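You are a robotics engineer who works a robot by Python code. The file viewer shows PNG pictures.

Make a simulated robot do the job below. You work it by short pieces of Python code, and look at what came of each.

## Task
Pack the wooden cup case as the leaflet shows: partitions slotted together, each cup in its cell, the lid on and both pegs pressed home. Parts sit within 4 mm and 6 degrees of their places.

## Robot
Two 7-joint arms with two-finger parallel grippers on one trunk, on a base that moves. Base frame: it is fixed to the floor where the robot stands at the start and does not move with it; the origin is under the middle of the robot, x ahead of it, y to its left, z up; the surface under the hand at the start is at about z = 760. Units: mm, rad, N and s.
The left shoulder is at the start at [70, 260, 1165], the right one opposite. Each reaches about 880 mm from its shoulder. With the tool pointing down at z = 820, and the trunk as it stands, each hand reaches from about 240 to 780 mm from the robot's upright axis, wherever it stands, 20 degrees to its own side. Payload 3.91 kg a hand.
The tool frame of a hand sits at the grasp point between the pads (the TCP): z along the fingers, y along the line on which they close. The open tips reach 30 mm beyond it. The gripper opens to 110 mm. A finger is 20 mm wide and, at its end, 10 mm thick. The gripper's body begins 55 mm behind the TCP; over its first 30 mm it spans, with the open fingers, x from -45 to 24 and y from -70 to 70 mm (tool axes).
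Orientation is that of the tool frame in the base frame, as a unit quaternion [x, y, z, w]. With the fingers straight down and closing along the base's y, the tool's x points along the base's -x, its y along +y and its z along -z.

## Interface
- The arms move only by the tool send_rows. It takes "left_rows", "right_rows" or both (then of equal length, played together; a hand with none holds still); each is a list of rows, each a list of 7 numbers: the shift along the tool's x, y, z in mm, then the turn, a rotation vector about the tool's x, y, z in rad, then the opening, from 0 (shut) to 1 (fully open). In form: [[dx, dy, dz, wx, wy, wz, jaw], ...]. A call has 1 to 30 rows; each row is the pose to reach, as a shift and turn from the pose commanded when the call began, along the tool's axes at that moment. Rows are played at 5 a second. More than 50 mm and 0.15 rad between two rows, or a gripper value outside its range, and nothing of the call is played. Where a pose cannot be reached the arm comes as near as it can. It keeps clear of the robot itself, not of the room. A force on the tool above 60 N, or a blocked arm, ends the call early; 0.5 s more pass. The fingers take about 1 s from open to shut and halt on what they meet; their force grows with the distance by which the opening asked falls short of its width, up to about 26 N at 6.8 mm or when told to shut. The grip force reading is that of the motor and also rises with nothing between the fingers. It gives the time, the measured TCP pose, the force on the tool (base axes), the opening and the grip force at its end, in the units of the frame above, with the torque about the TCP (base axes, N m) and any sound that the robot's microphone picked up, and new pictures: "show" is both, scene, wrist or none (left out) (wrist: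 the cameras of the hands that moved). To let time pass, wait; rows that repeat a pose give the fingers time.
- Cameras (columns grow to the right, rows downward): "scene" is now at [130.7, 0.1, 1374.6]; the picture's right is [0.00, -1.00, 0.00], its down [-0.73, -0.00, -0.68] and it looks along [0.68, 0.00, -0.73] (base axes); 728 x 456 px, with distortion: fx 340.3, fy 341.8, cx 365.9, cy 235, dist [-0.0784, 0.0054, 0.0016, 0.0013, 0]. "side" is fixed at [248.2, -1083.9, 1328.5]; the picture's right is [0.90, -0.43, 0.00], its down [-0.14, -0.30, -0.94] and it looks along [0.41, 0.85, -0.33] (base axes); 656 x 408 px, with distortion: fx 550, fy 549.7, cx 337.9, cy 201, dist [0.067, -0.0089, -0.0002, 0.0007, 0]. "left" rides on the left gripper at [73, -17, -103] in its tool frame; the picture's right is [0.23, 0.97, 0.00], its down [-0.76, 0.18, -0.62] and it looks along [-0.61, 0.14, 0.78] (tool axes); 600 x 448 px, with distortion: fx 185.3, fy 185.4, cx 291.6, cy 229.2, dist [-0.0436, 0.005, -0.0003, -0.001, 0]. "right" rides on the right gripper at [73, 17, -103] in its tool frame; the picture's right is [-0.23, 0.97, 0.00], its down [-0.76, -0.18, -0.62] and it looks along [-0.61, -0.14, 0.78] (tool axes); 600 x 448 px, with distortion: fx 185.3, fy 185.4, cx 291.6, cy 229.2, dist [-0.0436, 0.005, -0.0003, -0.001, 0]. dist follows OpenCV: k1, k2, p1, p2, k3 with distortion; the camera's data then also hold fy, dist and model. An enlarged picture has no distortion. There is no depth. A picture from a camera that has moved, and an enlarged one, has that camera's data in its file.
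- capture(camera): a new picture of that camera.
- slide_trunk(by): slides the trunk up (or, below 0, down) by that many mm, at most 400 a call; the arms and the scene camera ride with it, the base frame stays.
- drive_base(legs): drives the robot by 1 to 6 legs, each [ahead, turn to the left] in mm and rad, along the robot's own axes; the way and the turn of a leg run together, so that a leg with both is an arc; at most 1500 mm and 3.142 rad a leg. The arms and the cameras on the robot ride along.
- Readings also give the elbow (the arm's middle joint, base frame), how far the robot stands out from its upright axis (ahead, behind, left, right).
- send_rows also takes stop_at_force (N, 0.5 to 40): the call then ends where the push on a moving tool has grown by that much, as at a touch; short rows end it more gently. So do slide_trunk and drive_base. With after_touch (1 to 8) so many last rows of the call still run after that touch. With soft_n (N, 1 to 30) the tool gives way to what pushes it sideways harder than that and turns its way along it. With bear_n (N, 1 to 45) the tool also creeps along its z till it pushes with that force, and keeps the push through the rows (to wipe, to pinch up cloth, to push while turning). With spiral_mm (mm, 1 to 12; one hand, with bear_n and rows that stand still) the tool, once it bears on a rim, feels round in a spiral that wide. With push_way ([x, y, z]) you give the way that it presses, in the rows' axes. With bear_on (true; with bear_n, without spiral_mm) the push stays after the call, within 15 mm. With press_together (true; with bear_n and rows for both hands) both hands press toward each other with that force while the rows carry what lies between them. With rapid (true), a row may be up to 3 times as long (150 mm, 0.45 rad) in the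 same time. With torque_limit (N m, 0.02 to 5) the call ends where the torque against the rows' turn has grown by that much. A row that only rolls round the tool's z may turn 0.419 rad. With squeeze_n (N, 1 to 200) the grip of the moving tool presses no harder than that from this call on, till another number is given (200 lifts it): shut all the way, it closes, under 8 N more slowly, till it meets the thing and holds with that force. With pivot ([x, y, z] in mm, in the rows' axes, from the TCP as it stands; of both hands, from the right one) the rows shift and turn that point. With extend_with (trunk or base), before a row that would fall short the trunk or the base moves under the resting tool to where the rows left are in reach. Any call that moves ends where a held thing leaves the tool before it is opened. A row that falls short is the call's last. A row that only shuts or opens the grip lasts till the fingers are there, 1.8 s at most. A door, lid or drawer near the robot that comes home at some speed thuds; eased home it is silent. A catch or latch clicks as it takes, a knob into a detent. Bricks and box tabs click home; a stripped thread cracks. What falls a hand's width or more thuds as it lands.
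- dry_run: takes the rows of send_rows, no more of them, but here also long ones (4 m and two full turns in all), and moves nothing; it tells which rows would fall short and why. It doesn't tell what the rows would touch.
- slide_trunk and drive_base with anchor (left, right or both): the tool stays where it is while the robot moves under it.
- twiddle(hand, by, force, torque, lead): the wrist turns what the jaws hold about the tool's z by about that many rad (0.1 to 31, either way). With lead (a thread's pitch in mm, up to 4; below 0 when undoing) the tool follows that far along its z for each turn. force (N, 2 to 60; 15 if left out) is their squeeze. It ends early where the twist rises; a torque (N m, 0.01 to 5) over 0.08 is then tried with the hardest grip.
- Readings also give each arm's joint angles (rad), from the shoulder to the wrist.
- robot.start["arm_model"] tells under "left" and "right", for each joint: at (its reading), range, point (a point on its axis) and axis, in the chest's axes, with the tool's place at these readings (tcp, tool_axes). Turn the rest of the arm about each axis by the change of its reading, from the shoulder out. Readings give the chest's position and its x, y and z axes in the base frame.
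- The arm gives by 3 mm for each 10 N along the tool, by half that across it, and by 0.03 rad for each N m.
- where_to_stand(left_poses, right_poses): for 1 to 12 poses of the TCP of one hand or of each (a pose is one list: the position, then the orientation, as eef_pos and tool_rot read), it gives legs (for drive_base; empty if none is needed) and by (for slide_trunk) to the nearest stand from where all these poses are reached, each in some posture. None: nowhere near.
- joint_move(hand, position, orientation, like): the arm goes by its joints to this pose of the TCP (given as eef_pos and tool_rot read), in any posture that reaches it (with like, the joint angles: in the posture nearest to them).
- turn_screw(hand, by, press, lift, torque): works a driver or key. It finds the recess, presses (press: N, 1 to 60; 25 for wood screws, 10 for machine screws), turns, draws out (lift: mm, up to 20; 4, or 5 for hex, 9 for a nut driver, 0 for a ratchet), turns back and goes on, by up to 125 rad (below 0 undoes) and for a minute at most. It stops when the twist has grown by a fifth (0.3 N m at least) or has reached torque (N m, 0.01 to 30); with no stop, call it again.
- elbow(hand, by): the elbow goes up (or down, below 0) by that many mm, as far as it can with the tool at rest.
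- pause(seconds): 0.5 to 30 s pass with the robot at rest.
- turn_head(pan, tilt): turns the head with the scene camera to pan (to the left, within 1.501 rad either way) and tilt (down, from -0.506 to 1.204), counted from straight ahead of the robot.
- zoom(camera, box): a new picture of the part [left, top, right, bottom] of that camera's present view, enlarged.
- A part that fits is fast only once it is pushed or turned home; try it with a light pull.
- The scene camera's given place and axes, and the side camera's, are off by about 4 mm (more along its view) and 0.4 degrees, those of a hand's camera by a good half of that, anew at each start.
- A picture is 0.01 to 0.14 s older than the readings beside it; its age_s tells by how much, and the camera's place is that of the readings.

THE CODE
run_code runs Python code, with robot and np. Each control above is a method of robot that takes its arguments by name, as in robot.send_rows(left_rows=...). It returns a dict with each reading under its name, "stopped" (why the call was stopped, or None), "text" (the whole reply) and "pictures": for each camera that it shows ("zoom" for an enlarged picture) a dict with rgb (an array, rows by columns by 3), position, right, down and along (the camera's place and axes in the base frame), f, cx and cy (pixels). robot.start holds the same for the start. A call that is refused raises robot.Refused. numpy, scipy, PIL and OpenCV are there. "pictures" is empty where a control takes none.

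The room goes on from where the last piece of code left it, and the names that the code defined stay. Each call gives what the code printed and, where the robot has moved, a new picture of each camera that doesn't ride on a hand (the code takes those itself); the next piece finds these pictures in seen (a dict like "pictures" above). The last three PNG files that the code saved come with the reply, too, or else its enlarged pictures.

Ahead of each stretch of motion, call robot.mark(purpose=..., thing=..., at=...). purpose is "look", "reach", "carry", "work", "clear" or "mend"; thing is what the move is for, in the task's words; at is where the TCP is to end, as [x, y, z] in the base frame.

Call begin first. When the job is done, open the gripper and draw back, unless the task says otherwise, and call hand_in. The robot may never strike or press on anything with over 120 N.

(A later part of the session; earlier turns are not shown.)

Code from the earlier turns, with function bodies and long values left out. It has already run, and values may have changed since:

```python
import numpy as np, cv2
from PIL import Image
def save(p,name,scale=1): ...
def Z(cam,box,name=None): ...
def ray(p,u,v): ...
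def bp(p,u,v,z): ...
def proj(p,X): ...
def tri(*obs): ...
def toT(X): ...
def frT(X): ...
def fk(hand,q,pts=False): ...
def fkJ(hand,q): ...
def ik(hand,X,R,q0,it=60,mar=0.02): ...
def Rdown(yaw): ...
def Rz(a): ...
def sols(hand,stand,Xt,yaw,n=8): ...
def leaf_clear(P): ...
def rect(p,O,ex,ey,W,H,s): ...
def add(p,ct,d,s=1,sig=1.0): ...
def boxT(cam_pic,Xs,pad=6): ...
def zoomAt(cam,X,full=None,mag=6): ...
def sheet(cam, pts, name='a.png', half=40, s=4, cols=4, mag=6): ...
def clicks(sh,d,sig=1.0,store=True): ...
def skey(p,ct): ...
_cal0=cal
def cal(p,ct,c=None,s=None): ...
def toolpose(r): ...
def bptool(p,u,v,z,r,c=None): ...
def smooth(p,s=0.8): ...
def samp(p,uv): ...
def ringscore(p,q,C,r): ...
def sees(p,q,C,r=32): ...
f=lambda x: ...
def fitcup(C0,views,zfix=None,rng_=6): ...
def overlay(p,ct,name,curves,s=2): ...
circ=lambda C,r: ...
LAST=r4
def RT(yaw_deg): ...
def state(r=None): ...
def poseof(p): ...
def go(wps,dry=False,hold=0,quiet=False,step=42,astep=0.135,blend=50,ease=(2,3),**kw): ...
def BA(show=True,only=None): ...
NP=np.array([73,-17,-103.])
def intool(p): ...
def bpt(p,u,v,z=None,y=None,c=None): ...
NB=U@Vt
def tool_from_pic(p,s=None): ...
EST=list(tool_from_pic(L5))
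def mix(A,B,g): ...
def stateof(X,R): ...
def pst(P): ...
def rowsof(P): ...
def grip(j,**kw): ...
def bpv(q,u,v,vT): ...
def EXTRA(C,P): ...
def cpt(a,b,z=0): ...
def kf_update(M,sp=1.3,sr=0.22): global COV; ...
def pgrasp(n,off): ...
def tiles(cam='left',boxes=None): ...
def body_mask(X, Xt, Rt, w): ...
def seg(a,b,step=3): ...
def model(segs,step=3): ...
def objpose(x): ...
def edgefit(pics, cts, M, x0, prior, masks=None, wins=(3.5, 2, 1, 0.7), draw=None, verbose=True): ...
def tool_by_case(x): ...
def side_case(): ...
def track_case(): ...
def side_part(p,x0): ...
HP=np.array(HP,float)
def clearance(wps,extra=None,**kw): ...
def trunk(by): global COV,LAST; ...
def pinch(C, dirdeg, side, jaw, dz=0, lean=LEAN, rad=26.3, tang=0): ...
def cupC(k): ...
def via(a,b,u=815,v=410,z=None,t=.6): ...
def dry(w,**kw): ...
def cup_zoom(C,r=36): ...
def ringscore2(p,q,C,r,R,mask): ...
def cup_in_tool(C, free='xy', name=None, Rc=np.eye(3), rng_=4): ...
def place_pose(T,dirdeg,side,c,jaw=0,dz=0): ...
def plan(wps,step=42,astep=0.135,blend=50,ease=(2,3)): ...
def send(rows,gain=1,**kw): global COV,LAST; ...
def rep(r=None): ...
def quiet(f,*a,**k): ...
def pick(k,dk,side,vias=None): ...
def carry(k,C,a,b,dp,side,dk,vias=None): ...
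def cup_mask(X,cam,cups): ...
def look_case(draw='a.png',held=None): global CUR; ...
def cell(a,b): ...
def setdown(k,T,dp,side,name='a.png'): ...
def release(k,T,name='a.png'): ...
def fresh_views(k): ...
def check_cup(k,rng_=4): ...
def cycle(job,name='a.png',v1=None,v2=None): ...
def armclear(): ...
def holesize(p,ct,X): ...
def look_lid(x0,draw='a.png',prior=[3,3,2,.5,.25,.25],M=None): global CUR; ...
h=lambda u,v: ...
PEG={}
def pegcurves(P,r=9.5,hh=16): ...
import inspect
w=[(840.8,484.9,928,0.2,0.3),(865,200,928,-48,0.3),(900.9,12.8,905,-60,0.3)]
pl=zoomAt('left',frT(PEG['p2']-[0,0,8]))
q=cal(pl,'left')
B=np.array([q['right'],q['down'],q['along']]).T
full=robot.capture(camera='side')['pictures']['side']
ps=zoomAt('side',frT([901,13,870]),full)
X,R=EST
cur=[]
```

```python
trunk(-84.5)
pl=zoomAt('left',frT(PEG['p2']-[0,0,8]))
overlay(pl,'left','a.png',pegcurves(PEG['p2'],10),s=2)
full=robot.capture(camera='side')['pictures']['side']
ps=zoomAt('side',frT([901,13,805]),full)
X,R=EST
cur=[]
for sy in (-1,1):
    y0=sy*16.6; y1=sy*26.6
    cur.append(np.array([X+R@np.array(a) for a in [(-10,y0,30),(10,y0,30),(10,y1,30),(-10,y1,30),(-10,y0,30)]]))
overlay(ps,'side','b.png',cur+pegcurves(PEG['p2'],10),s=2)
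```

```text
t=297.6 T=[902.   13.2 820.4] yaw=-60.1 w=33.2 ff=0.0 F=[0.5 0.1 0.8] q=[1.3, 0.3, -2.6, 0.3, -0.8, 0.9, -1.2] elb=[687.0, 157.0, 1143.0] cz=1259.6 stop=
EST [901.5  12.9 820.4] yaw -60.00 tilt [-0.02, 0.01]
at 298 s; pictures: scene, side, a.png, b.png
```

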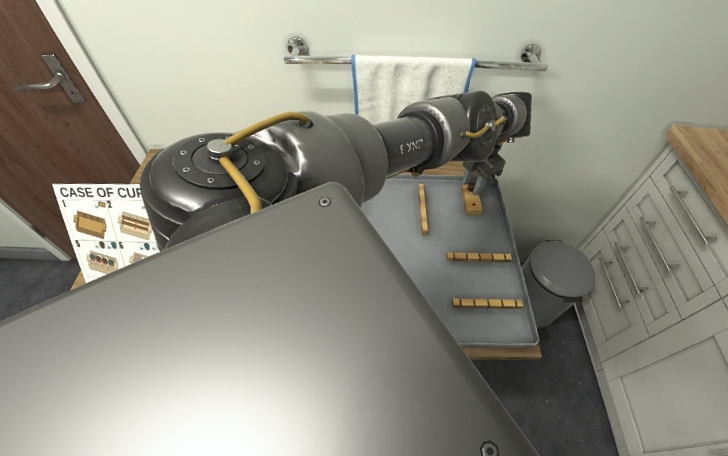

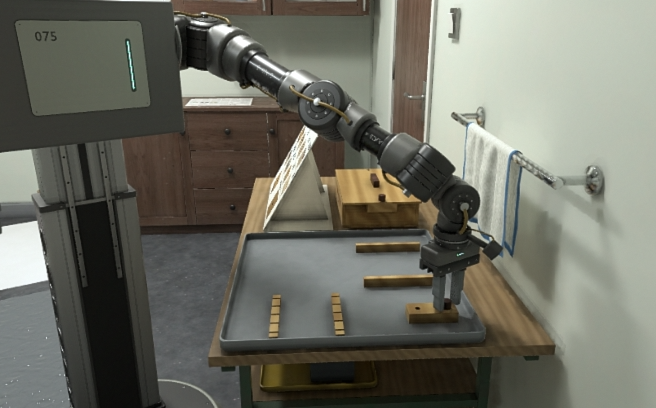

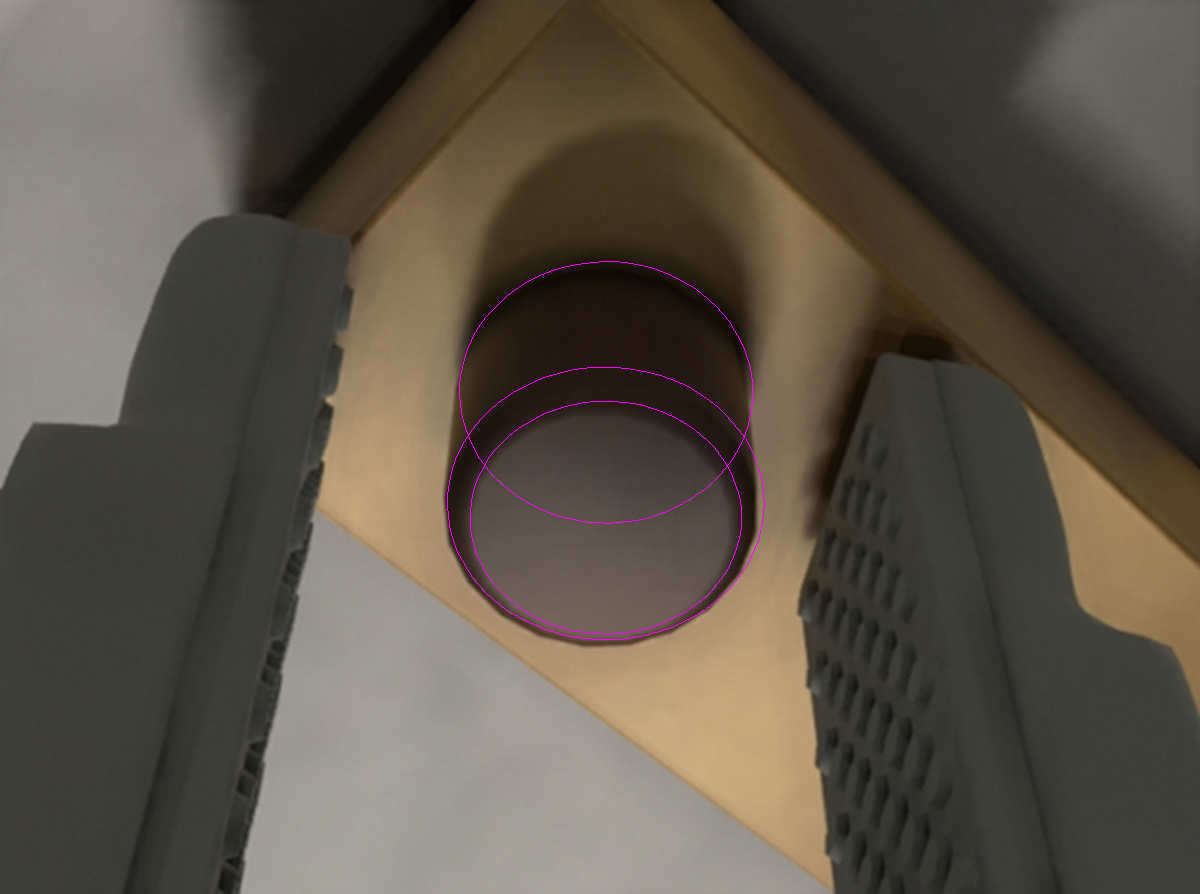

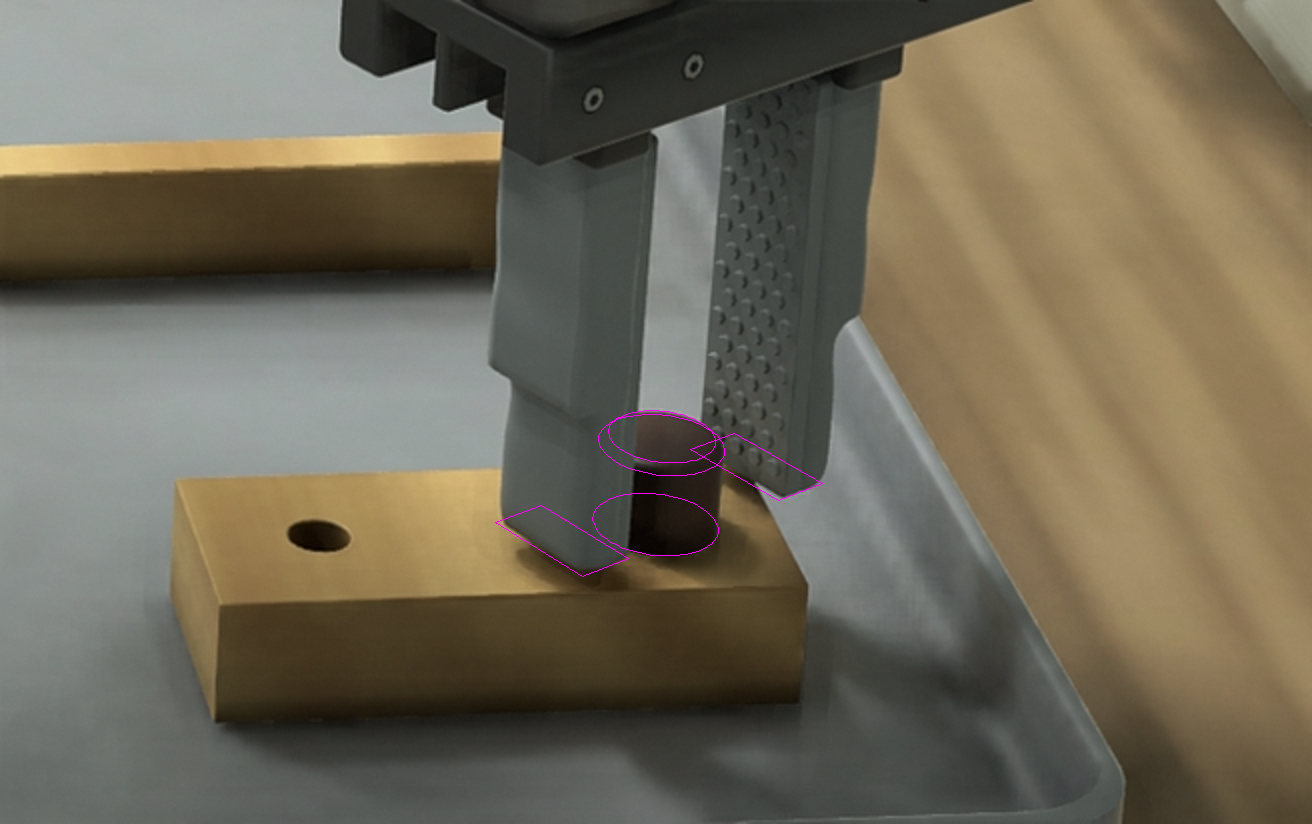

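```python
d=EST[1].T@frT([-0.9,0,0])
r=send([[d[0],d[1],0,0,0,0,0.25]]); 
grip(0)
if 15<LAST['left_gripper_width']<22:
    robot.mark(purpose='carry',thing='second peg',at=frT([839.2,790.4,878]).tolist())
    trunk(85)
    full=robot.capture(camera='side')['pictures']['side']
    X,R=EST; Xt=toT(X)
    ps=zoomAt('side',frT(Xt-[0,0,35]),full)
    P=Xt-[0,0,17.8]
    overlay(ps,'side','a.png',pegcurves(P,10)+[circ(frT(P-[0,0,35]),4)],s=2)
    pl=zoomAt('left',frT(P-[0,0,12])); save(pl,'b.png',2)
    w=[(870,220,935,-35,0),(839.2,480,938,0.2,0),(839.2,790.4,936,0.2,0),(839.2,790.4,908,0.2,0)]
    print(dry(w,blend=[90,90,18])); clearance(w,blend=[90,90,18])
```

```text
t=299.4 T=[901.9  11.5 819.4] yaw=-60.1 w=18.6 ff=25.7 F=[0.2 0.1 0.4] q=[1.3, 0.3, -2.6, 0.3, -0.8, 0.9, -1.1] elb=[684.0, 154.0, 1145.0] cz=1260.4 stop=
t=300.9 T=[901.8  11.3 903.4] yaw=-60.1 w=18.6 ff=25.7 F=[0.2 0.5 1.1] q=[1.3, 0.3, -2.5, 0.3, -0.8, 0.9, -1.2] elb=[686.0, 158.0, 1230.0] cz=1343.1 stop=
EST [900.9  12.4 904.1] yaw -60.01 tilt [-0.03, 0.01]
ok
clear: leaflet 114 towel 24
at 301 s; pictures: scene, side, a.png, b.png
```

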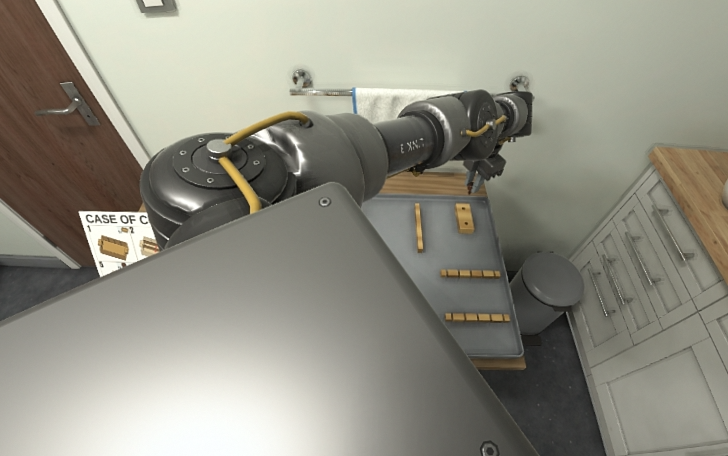

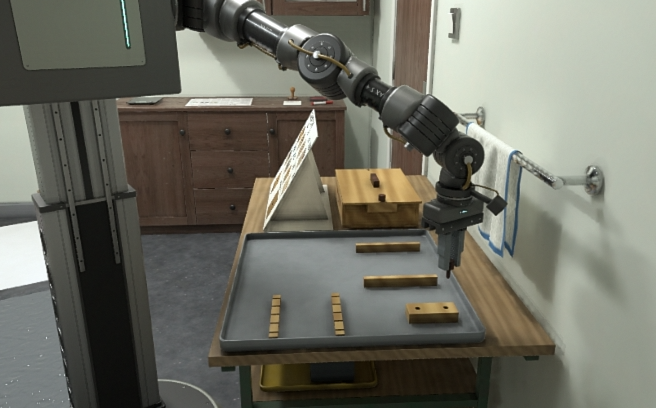

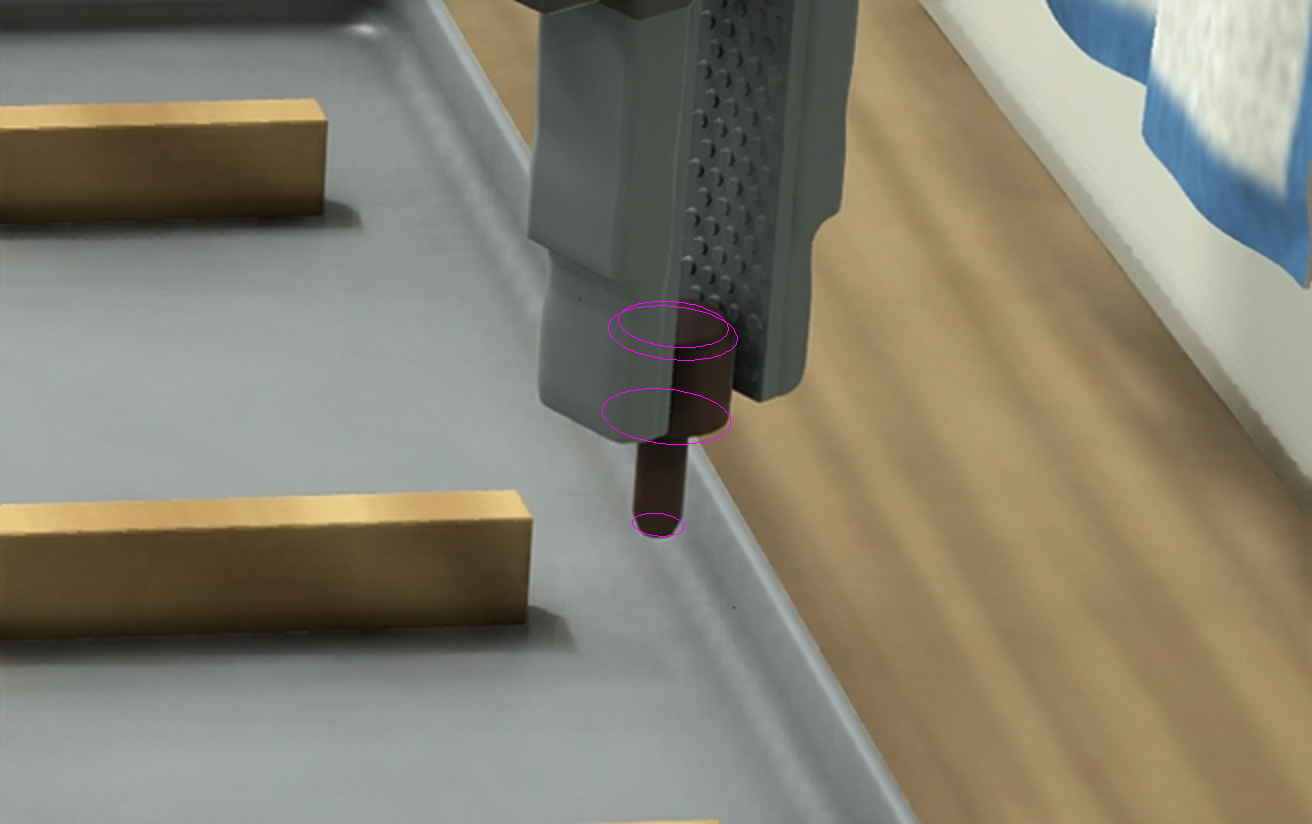

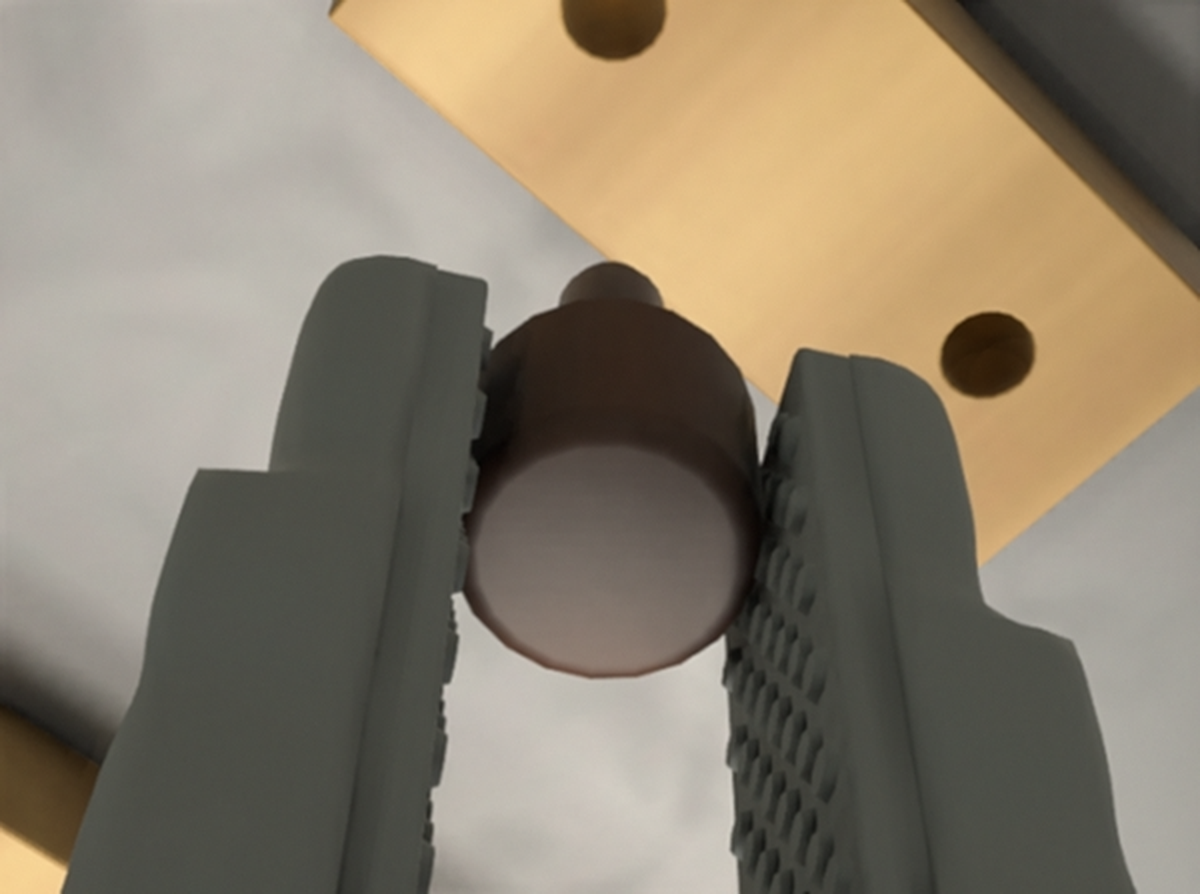

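```python
w=[(870,220,935,-35,0),(839.2,480,938,0.2,0),(839.2,790.4,936,0.2,0),(839.2,790.4,908,0.2,0)]
r=go(w,blend=[90,90,18],ease='soft')
print(pst(EST)); armclear()
X,R=EST; Xt=toT(X); P=Xt-[0,0,17.4]
hole=[circ(frT([839.2,790.4,845.4]),4.8)]
pl=zoomAt('left',frT([839.2,790.4,858]))
overlay(pl,'left','a.png',hole+pegcurves(P,10)+[circ(frT(P-[0,0,35]),4)],s=2)
full=robot.capture(camera='side')['pictures']['side']
u,v=proj(cal(full,'side'),frT([839.2,790.4,855]))[0]
ps=Z('side',[u-33,v-21,u+33,v+21])
overlay(ps,'side','b.png',hole+[circ(frT(P-[0,0,35]),4)],s=2)
```

```text
t=306.8 T=[841.9 790.1 908.3] yaw=0.2 w=18.6 ff=26.3 F=[0.8 0.1 1.2] q=[1.8, 2.0, -2.6, 0.9, -0.9, 0.4, -1.5] elb=[654.0, 688.0, 1294.0] cz=1347.5 stop=
[840.  790.4 908.3] yaw 0.17 tilt [0.01, 0.02]
arm-leaflet clearance 117 wrist [ 836.4  759.  1169.6] [ 839.9  790.4 1098.8]
at 307 s; pictures: scene, side, a.png, b.png
```

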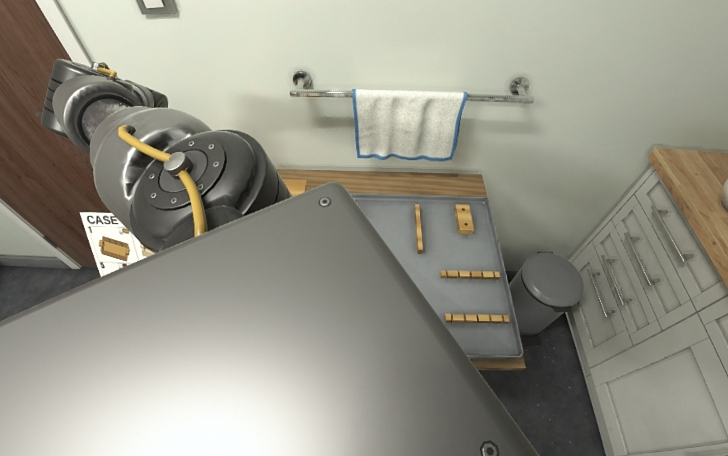

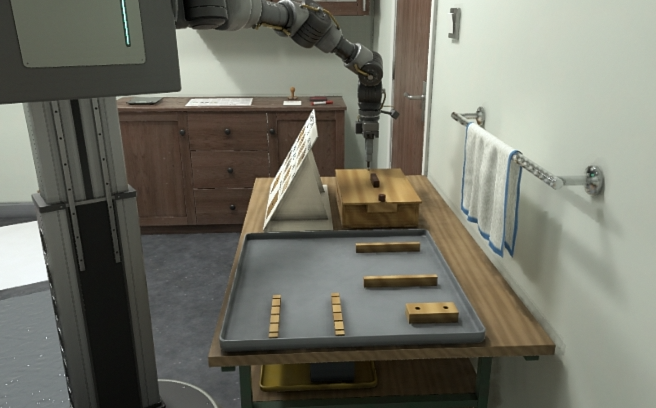

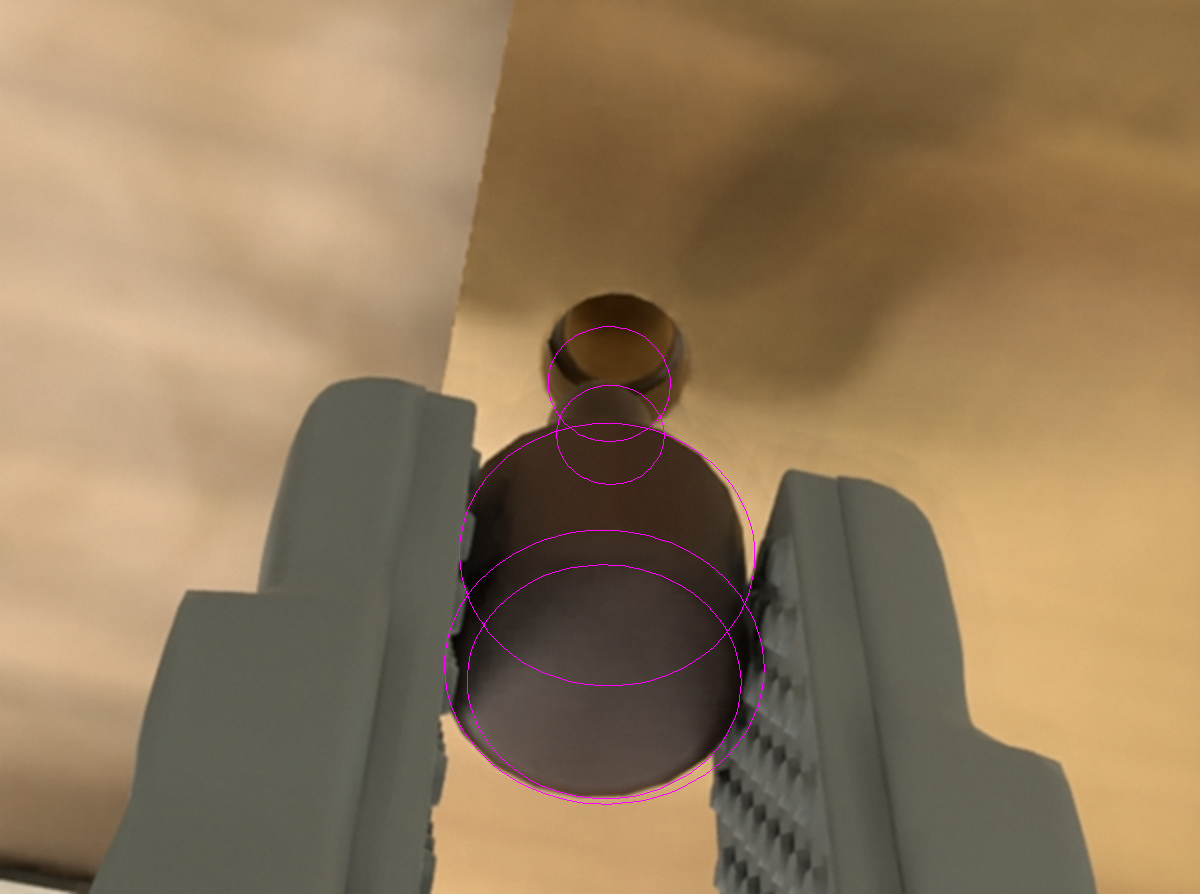

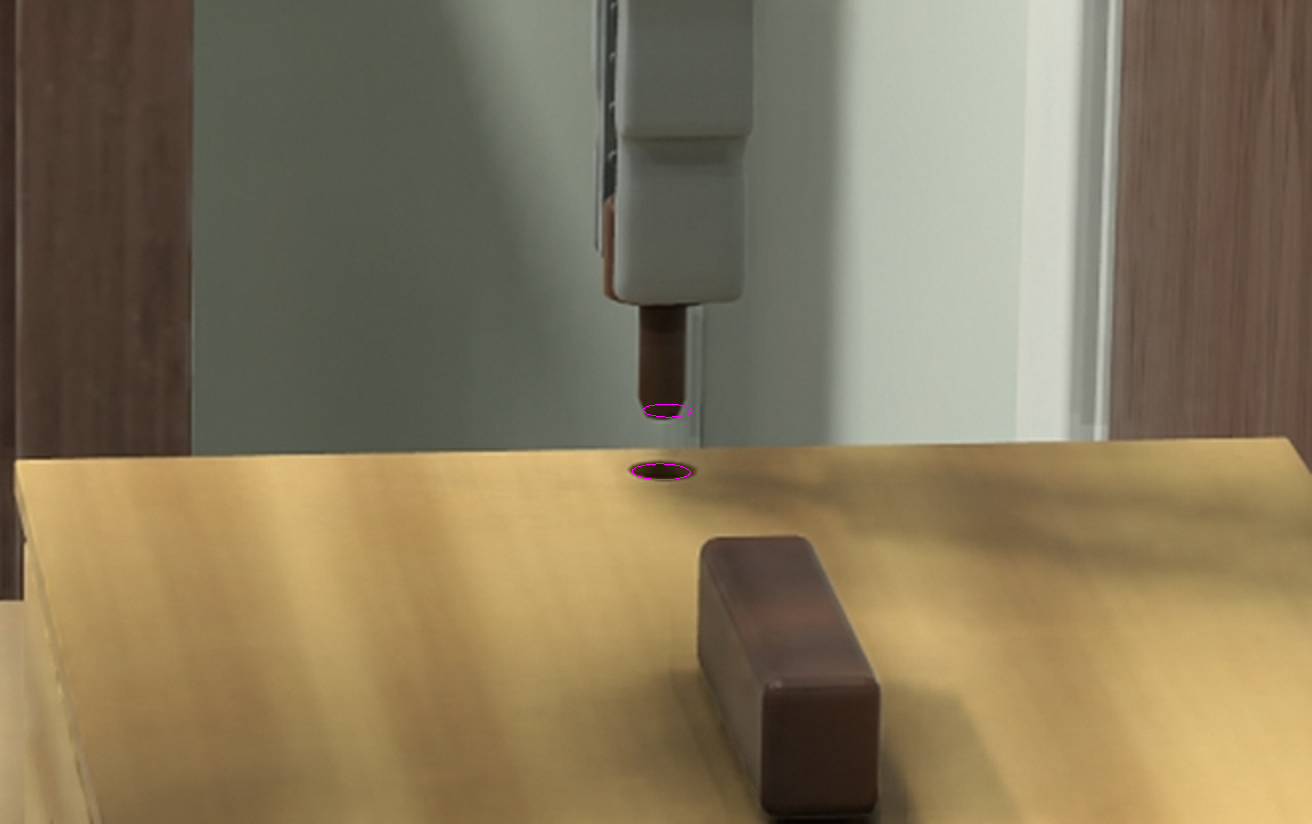

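```python
q=cal(pl,'left'); Xp,Rp=tool_from_pic(pl)
def tl(px,zt):
    u,v=(np.array(px)+.5)/2-.5
    d=q['right']*(u-q['cx'])/q['f']+q['down']*(v-q['cy'])/q['f']+q['along']
    o=Rp.T@(q['position']-Xp); d=Rp.T@d
    return o+d*(zt-o[2])/d[2]
def cfit(pts,zt):
    P=np.array([tl(p,zt)[:2] for p in pts]); A=np.c_[2*P,np.ones(len(P))]; s=np.linalg.lstsq(A,(P**2).sum(1),rcond=None)[0]
    return s[:2].round(2),np.sqrt(s[2]+s[:2]@s[:2]).round(2)
print('hole',cfit([(543,362),(552,326),(580,301),(616,293),(655,303),(680,328),(690,362),(680,398),(549,392)],62.9))
print('head top',cfit([(447,670),(470,745),(530,785),(600,796),(670,782),(720,748)],19))
print('head bot',cfit([(480,468),(520,438),(560,425),(605,422),(665,433),(710,463),(738,505)],33.4))
print('tip',cfit([(549,425),(560,398),(580,384),(603,380),(630,386),(648,403),(657,428)],51))
im=Image.fromarray(pl['rgb'][125:245,240:370].astype(np.uint8)); 
a=np.clip((np.asarray(im.resize((1040,960),Image.BICUBIC)).astype(float)/255)**0.7*255*1.2,0,255); Image.fromarray(a.astype(np.uint8)).save('a.png')
```

```text
hole (array([-0.5,  1.1]), np.float64(5.82))
head top (array([-1.8,  0.3]), np.float64(9.63))
head bot (array([-1.8,  0.2]), np.float64(10.46))
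tip (array([-0.6,  0.1]), np.float64(4.03))
at 307 s; pictures: a.png
```

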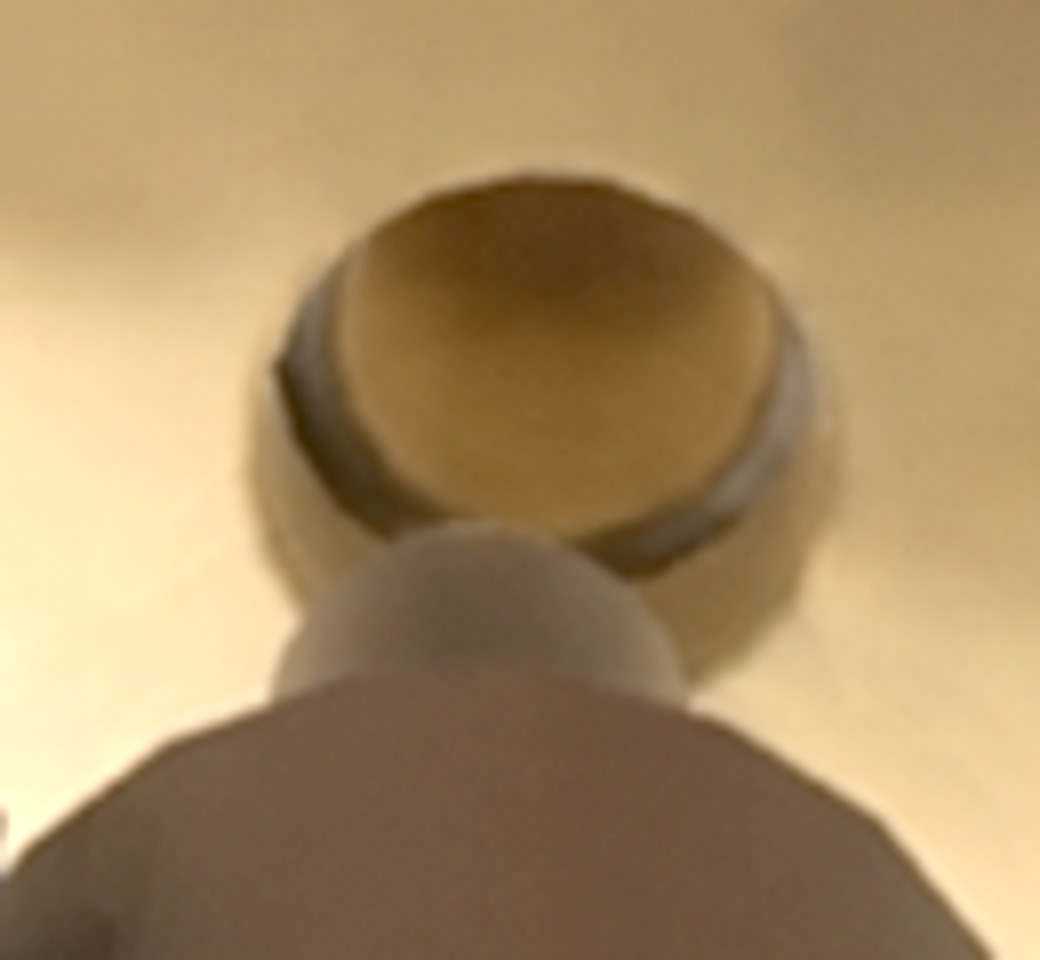

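```python
robot.mark(purpose='work',thing='second peg',at=frT([840.0,789.4,877]).tolist())
r=go([(840.0,789.45,903,0.17,0),(840.0,789.45,876.3,0.17,0)],step=3.5,ease=(1,1),blend=1.5,stop_at_force=22,hold=2)
print(pst(EST)); print(r['text'])
full=robot.capture(camera='side')['pictures']['side']
u,v=proj(cal(full,'side'),frT([839.2,790.4,855]))[0]
ps=Z('side',[u-33,v-21,u+33,v+21]); save(ps,'b.png',2)
pl=zoomAt('left',frT([839.2,790.4,853])); save(pl,'a.png',2)
```

```text
t=309.5 T=[840.8 789.8 880. ] yaw=0.0 w=18.6 ff=25.6 F=[2.5 1.2 5.9] q=[2.3, 2.0, -2.6, 0.5, -1.2, 0.2, -1.9] elb=[663.0, 658.0, 1229.0] cz=1346.7 stop=
[840.  789.5 876.3] yaw 0.17 tilt [0.0, 0.0]
clock: 309.5
left_eef_pos: [1072.5, 424.8, 880.0]
left_tool_rot: [0.982, -0.187, 0.001, -0.001]
left_force: [2.8, 0.2, 5.9]
left_mean force: [1.35, -0.12, 7.15]
left_ft_torque: [0.01, -0.1, 0.02]
left_gripper_width: 18.6
left_finger_force: 25.6
left_joint angles: [2.278, 2.014, -2.571, 0.452, -1.159, 0.169, -1.93]
left_elbow: [858.4, 368.1, 1229.1]
right_eef_pos: [83.7, -344.0, 1183.3]
right_tool_rot: [0.643, 0.766, 0.0, 0.0]
right_force: [0.3, -0.4, -0.1]
right_mean force: [0.32, -0.09, 0.08]
right_ft_torque: [0.01, -0.01, -0.02]
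right_gripper_width: 109.9
right_finger_force: 0.1
right_joint angles: [1.979, 0.59, -1.908, 1.696, -1.428, 0.321, 2.644]
right_elbow: [-111.9, -211.7, 1468.8]
left joints allow a turn about the tool's z of: [1.047, -5.411]
trunk travel left (down, up): [-855.0, 85.0]
robot x, y, heading: [258.9, 240.0, -1.393]
stands out: [596.0, 284.0, 926.0, 525.0]
chest position: [261.6, 240.0, 1346.7]
chest axes: [[0.1719, -0.9851, -0.0001], [0.9851, 0.1719, 0.0006], [-0.0006, -0.0002, 1.0]]
head pan, tilt: [1.052, 0.949]
at 310 s; pictures: scene, side, b.png, a.png
```

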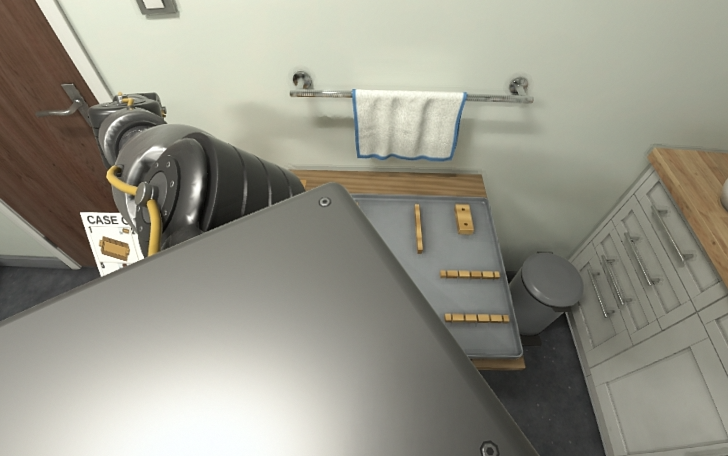

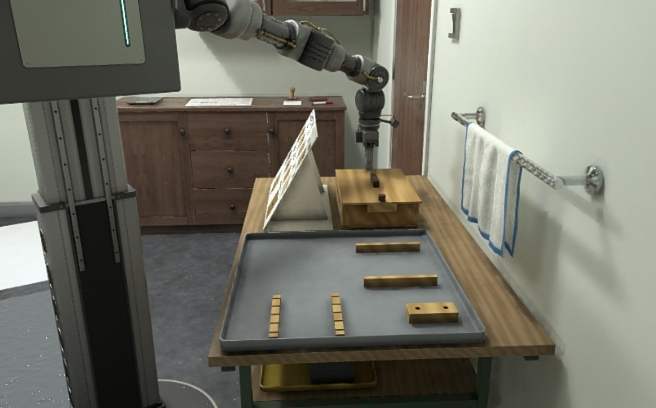

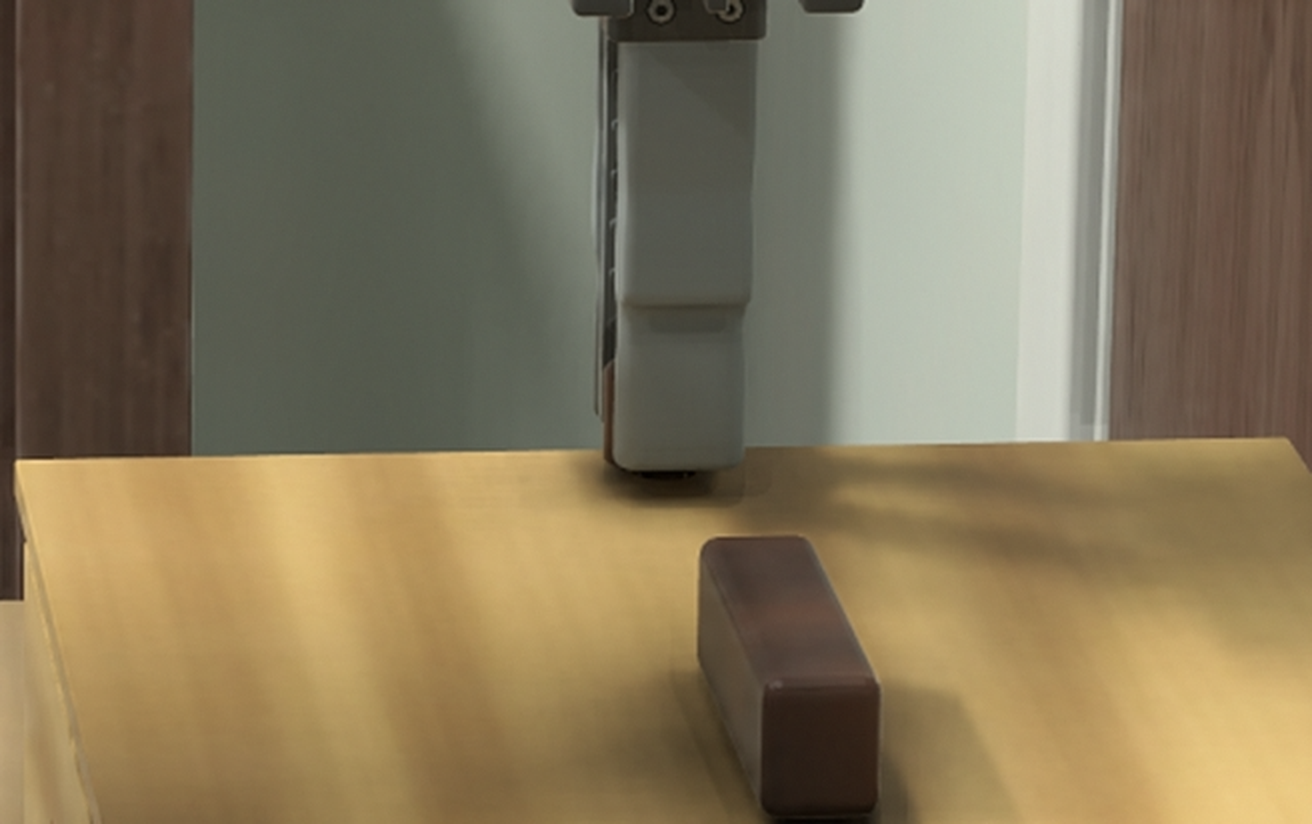

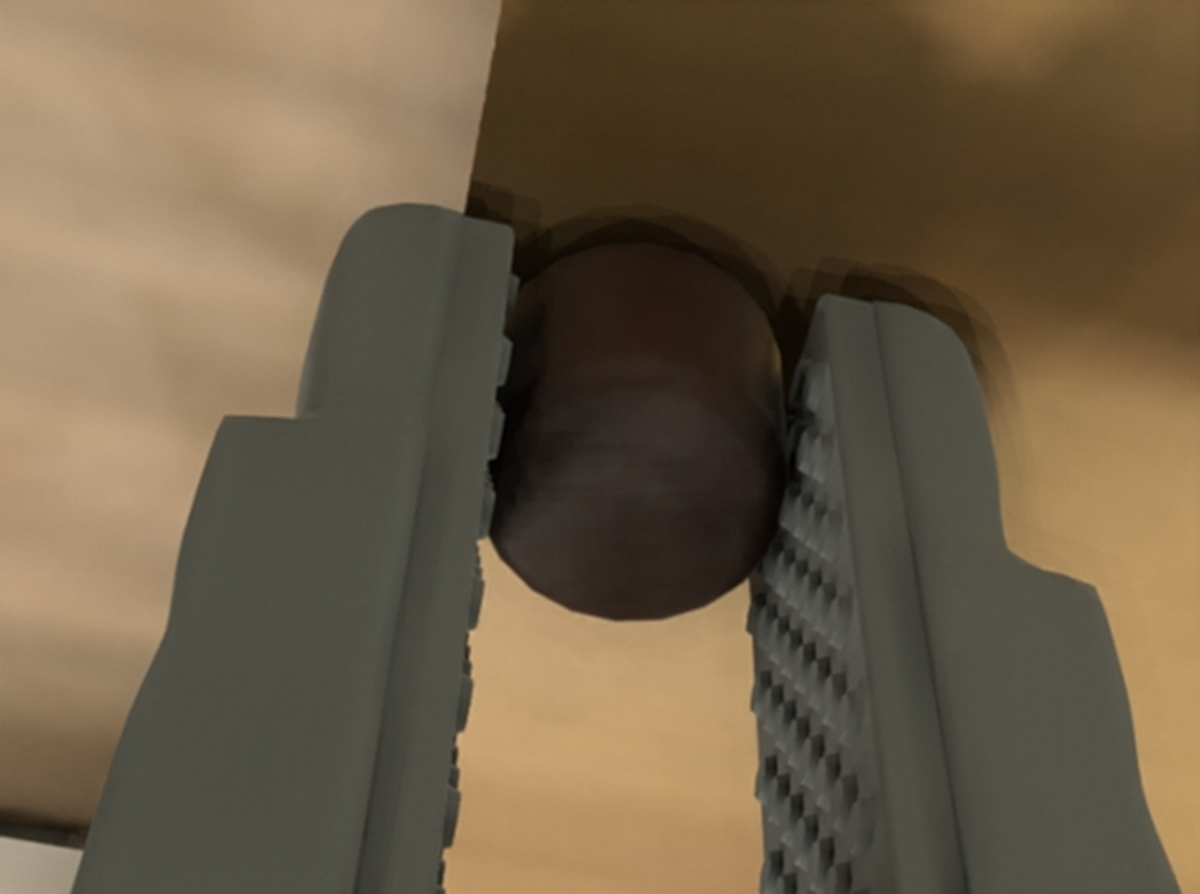

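```python
r=send([[0,0,1.2,0,0,0,0],[0,0,2.3,0,0,0,0],[0,0,3.2,0,0,0,0],[0,0,3.2,0,0,0,0],[0,0,3.2,0,0,0,0]],stop_at_force=20); rep()
print(pst(EST), r['left_mean force'])
full=robot.capture(camera='side')['pictures']['side']
u,v=proj(cal(full,'side'),frT([839.2,790.4,855]))[0]
ps=Z('side',[u-33,v-21,u+33,v+21]); save(ps,'b.png',2)
```

```text
t=310.7 T=[840.6 789.3 877.8] yaw=0.0 w=18.6 ff=25.9 F=[2.1 0.5 7.1] q=[2.3, 2.0, -2.6, 0.4, -1.2, 0.1, -2.0] elb=[666.0, 655.0, 1226.0] cz=1343.1 stop=
    heard: snap
[840.  789.5 873.1] yaw 0.17 tilt [0.0, 0.0] [1.79, 0.16, 8.21]
at 311 s; pictures: scene, side, b.png
```

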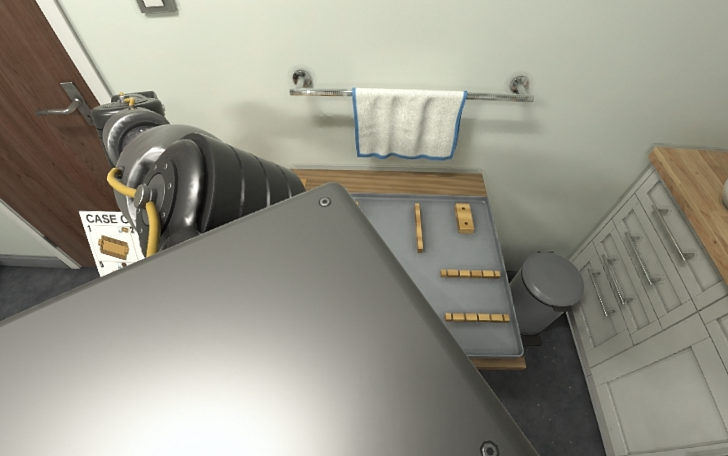

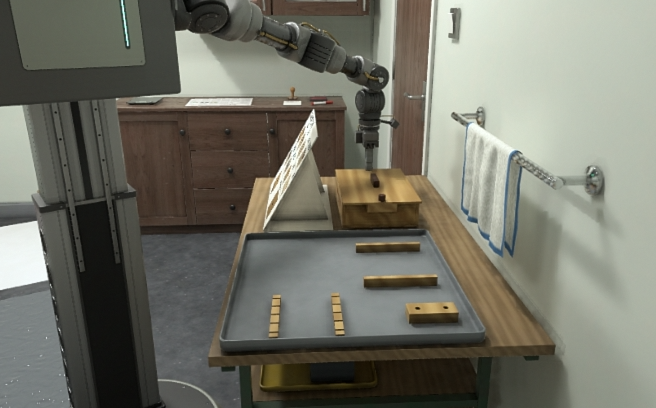

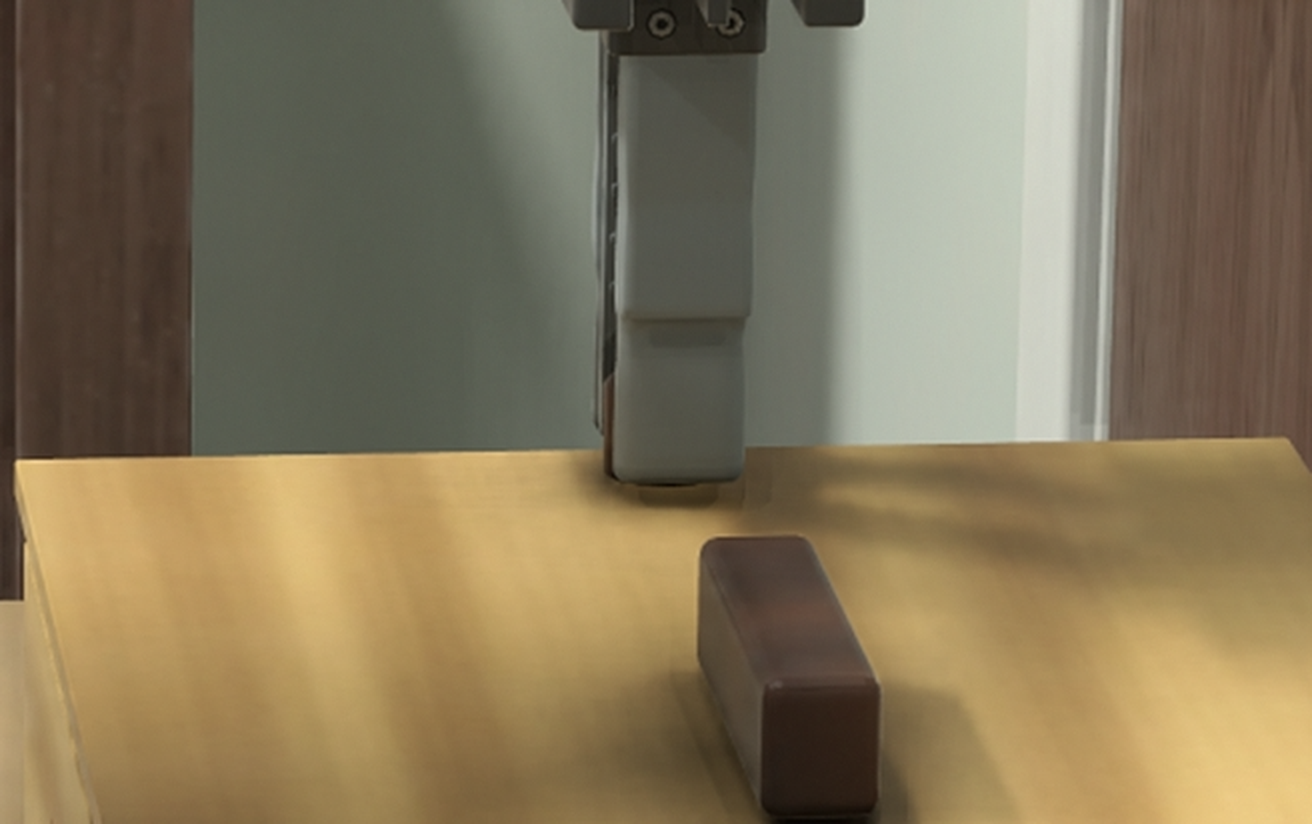

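```python
r=send([[0,0,-2.2,0,0,0,0]]+[[0,0,-4.3,0,0,0,0]]*3); rep()
print(pst(EST), r['left_mean force'])
full=robot.capture(camera='side')['pictures']['side']
ps=Z('side',[u-33,v-21,u+33,v+21]); save(ps,'b.png',2)
for w in ([(840,789.5,940,0.17,0.5),(860,740,1010,0.17,0.8)],[(840,789.5,945,0.17,0.5),(830,600,1040,0.17,0.9)]):
    print(dry(w,blend=30)); clearance(w,blend=30)
```

```text
t=311.6 T=[840.6 789.3 877.8] yaw=0.0 w=18.6 ff=25.4 F=[ 1.7 -0.1 -1.7] q=[2.3, 2.0, -2.5, 0.4, -1.2, 0.1, -2.0] elb=[665.0, 655.0, 1223.0] cz=1342.9 stop=
[840.2 789.4 877.5] yaw 0.16 tilt [0.0, 0.0] [1.98, -0.58, -1.78]
ok
clear: leaflet 112 towel 1000000000
ok
clear: leaflet 112 towel 148
at 312 s; pictures: scene, side, b.png
```

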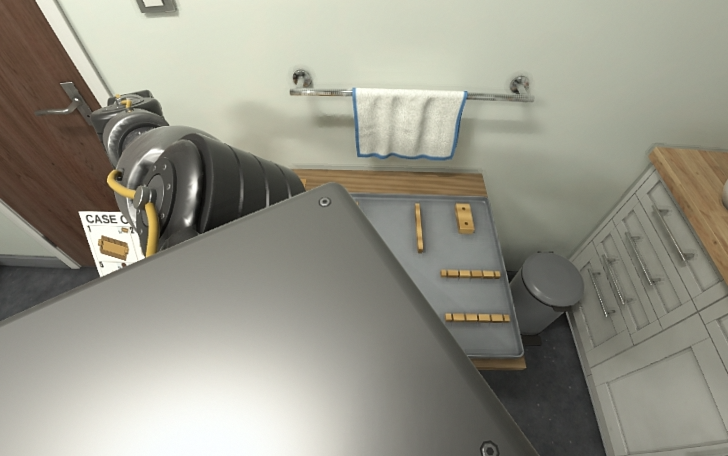

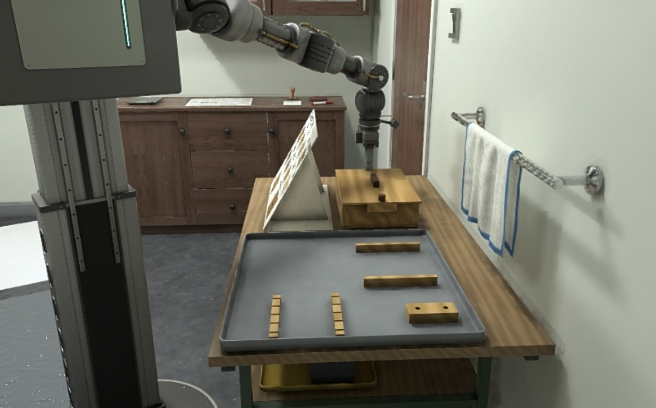

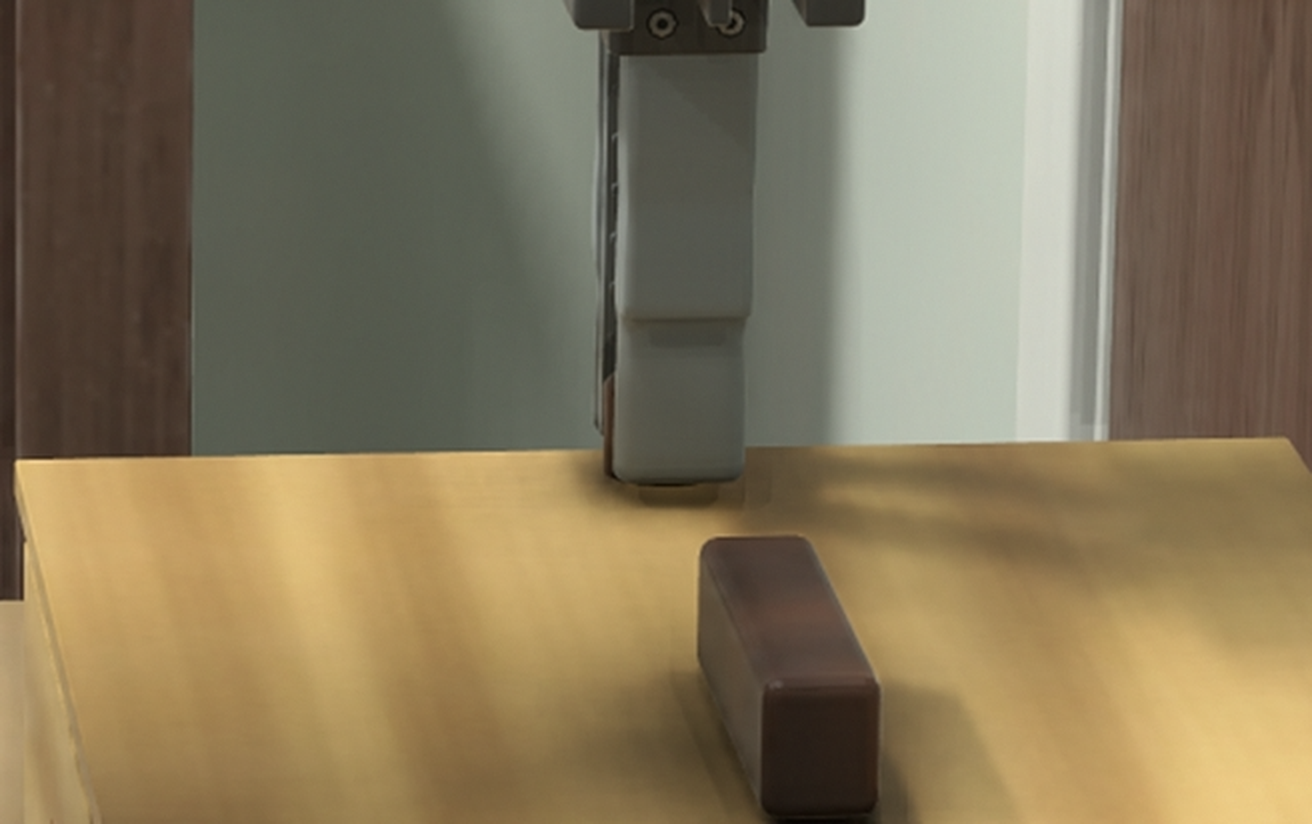

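```python
robot.mark(purpose='clear',thing='second peg',at=frT([845,720,1020]).tolist())
grip(0.32)
r=go([(840.2,789.4,950,0.17,0.55),(845,720,1020,0.17,1.0)],blend=35)
armclear()
full=robot.capture(camera='side')['pictures']['side']
ps=zoomAt('side',frT([840,600,835]),full,mag=5.5)
cur=pegcurves(np.array([839.2,790.4,861.4]),10)+pegcurves(np.array([840.4,484.9,861.4]),10)
overlay(ps,'side','a.png',cur,s=2)
pl=robot.capture(camera='left')['pictures']['left']; save(pl,'b.png',2)
u,v=proj(cal(full,'side'),frT([839.2,790.4,855]))[0]
ps2=Z('side',[u-33,v-21,u+33,v+21]); save(ps2,'c.png',2)
```

```text
t=312.2 T=[840.2 790.1 878.6] yaw=0.0 w=35.5 ff=0.0 F=[-0.  -0.5  0.1] q=[2.3, 2.0, -2.5, 0.4, -1.2, 0.1, -2.0] elb=[662.0, 659.0, 1224.0] cz=1343.0 stop=
t=314.1 T=[ 843.2  720.7 1020.1] yaw=0.0 w=110.1 ff=0.1 F=[-0.5 -0.7 -0.2] q=[1.7, 2.1, -1.8, 1.2, -1.4, 0.0, -1.4] elb=[613.0, 718.0, 1324.0] cz=1349.4 stop=
arm-leaflet clearance 166 wrist [ 844.4  720.1 1288. ] [ 844.2  720.3 1210.4]
at 314 s; pictures: scene, side, a.png, b.png, c.png
```

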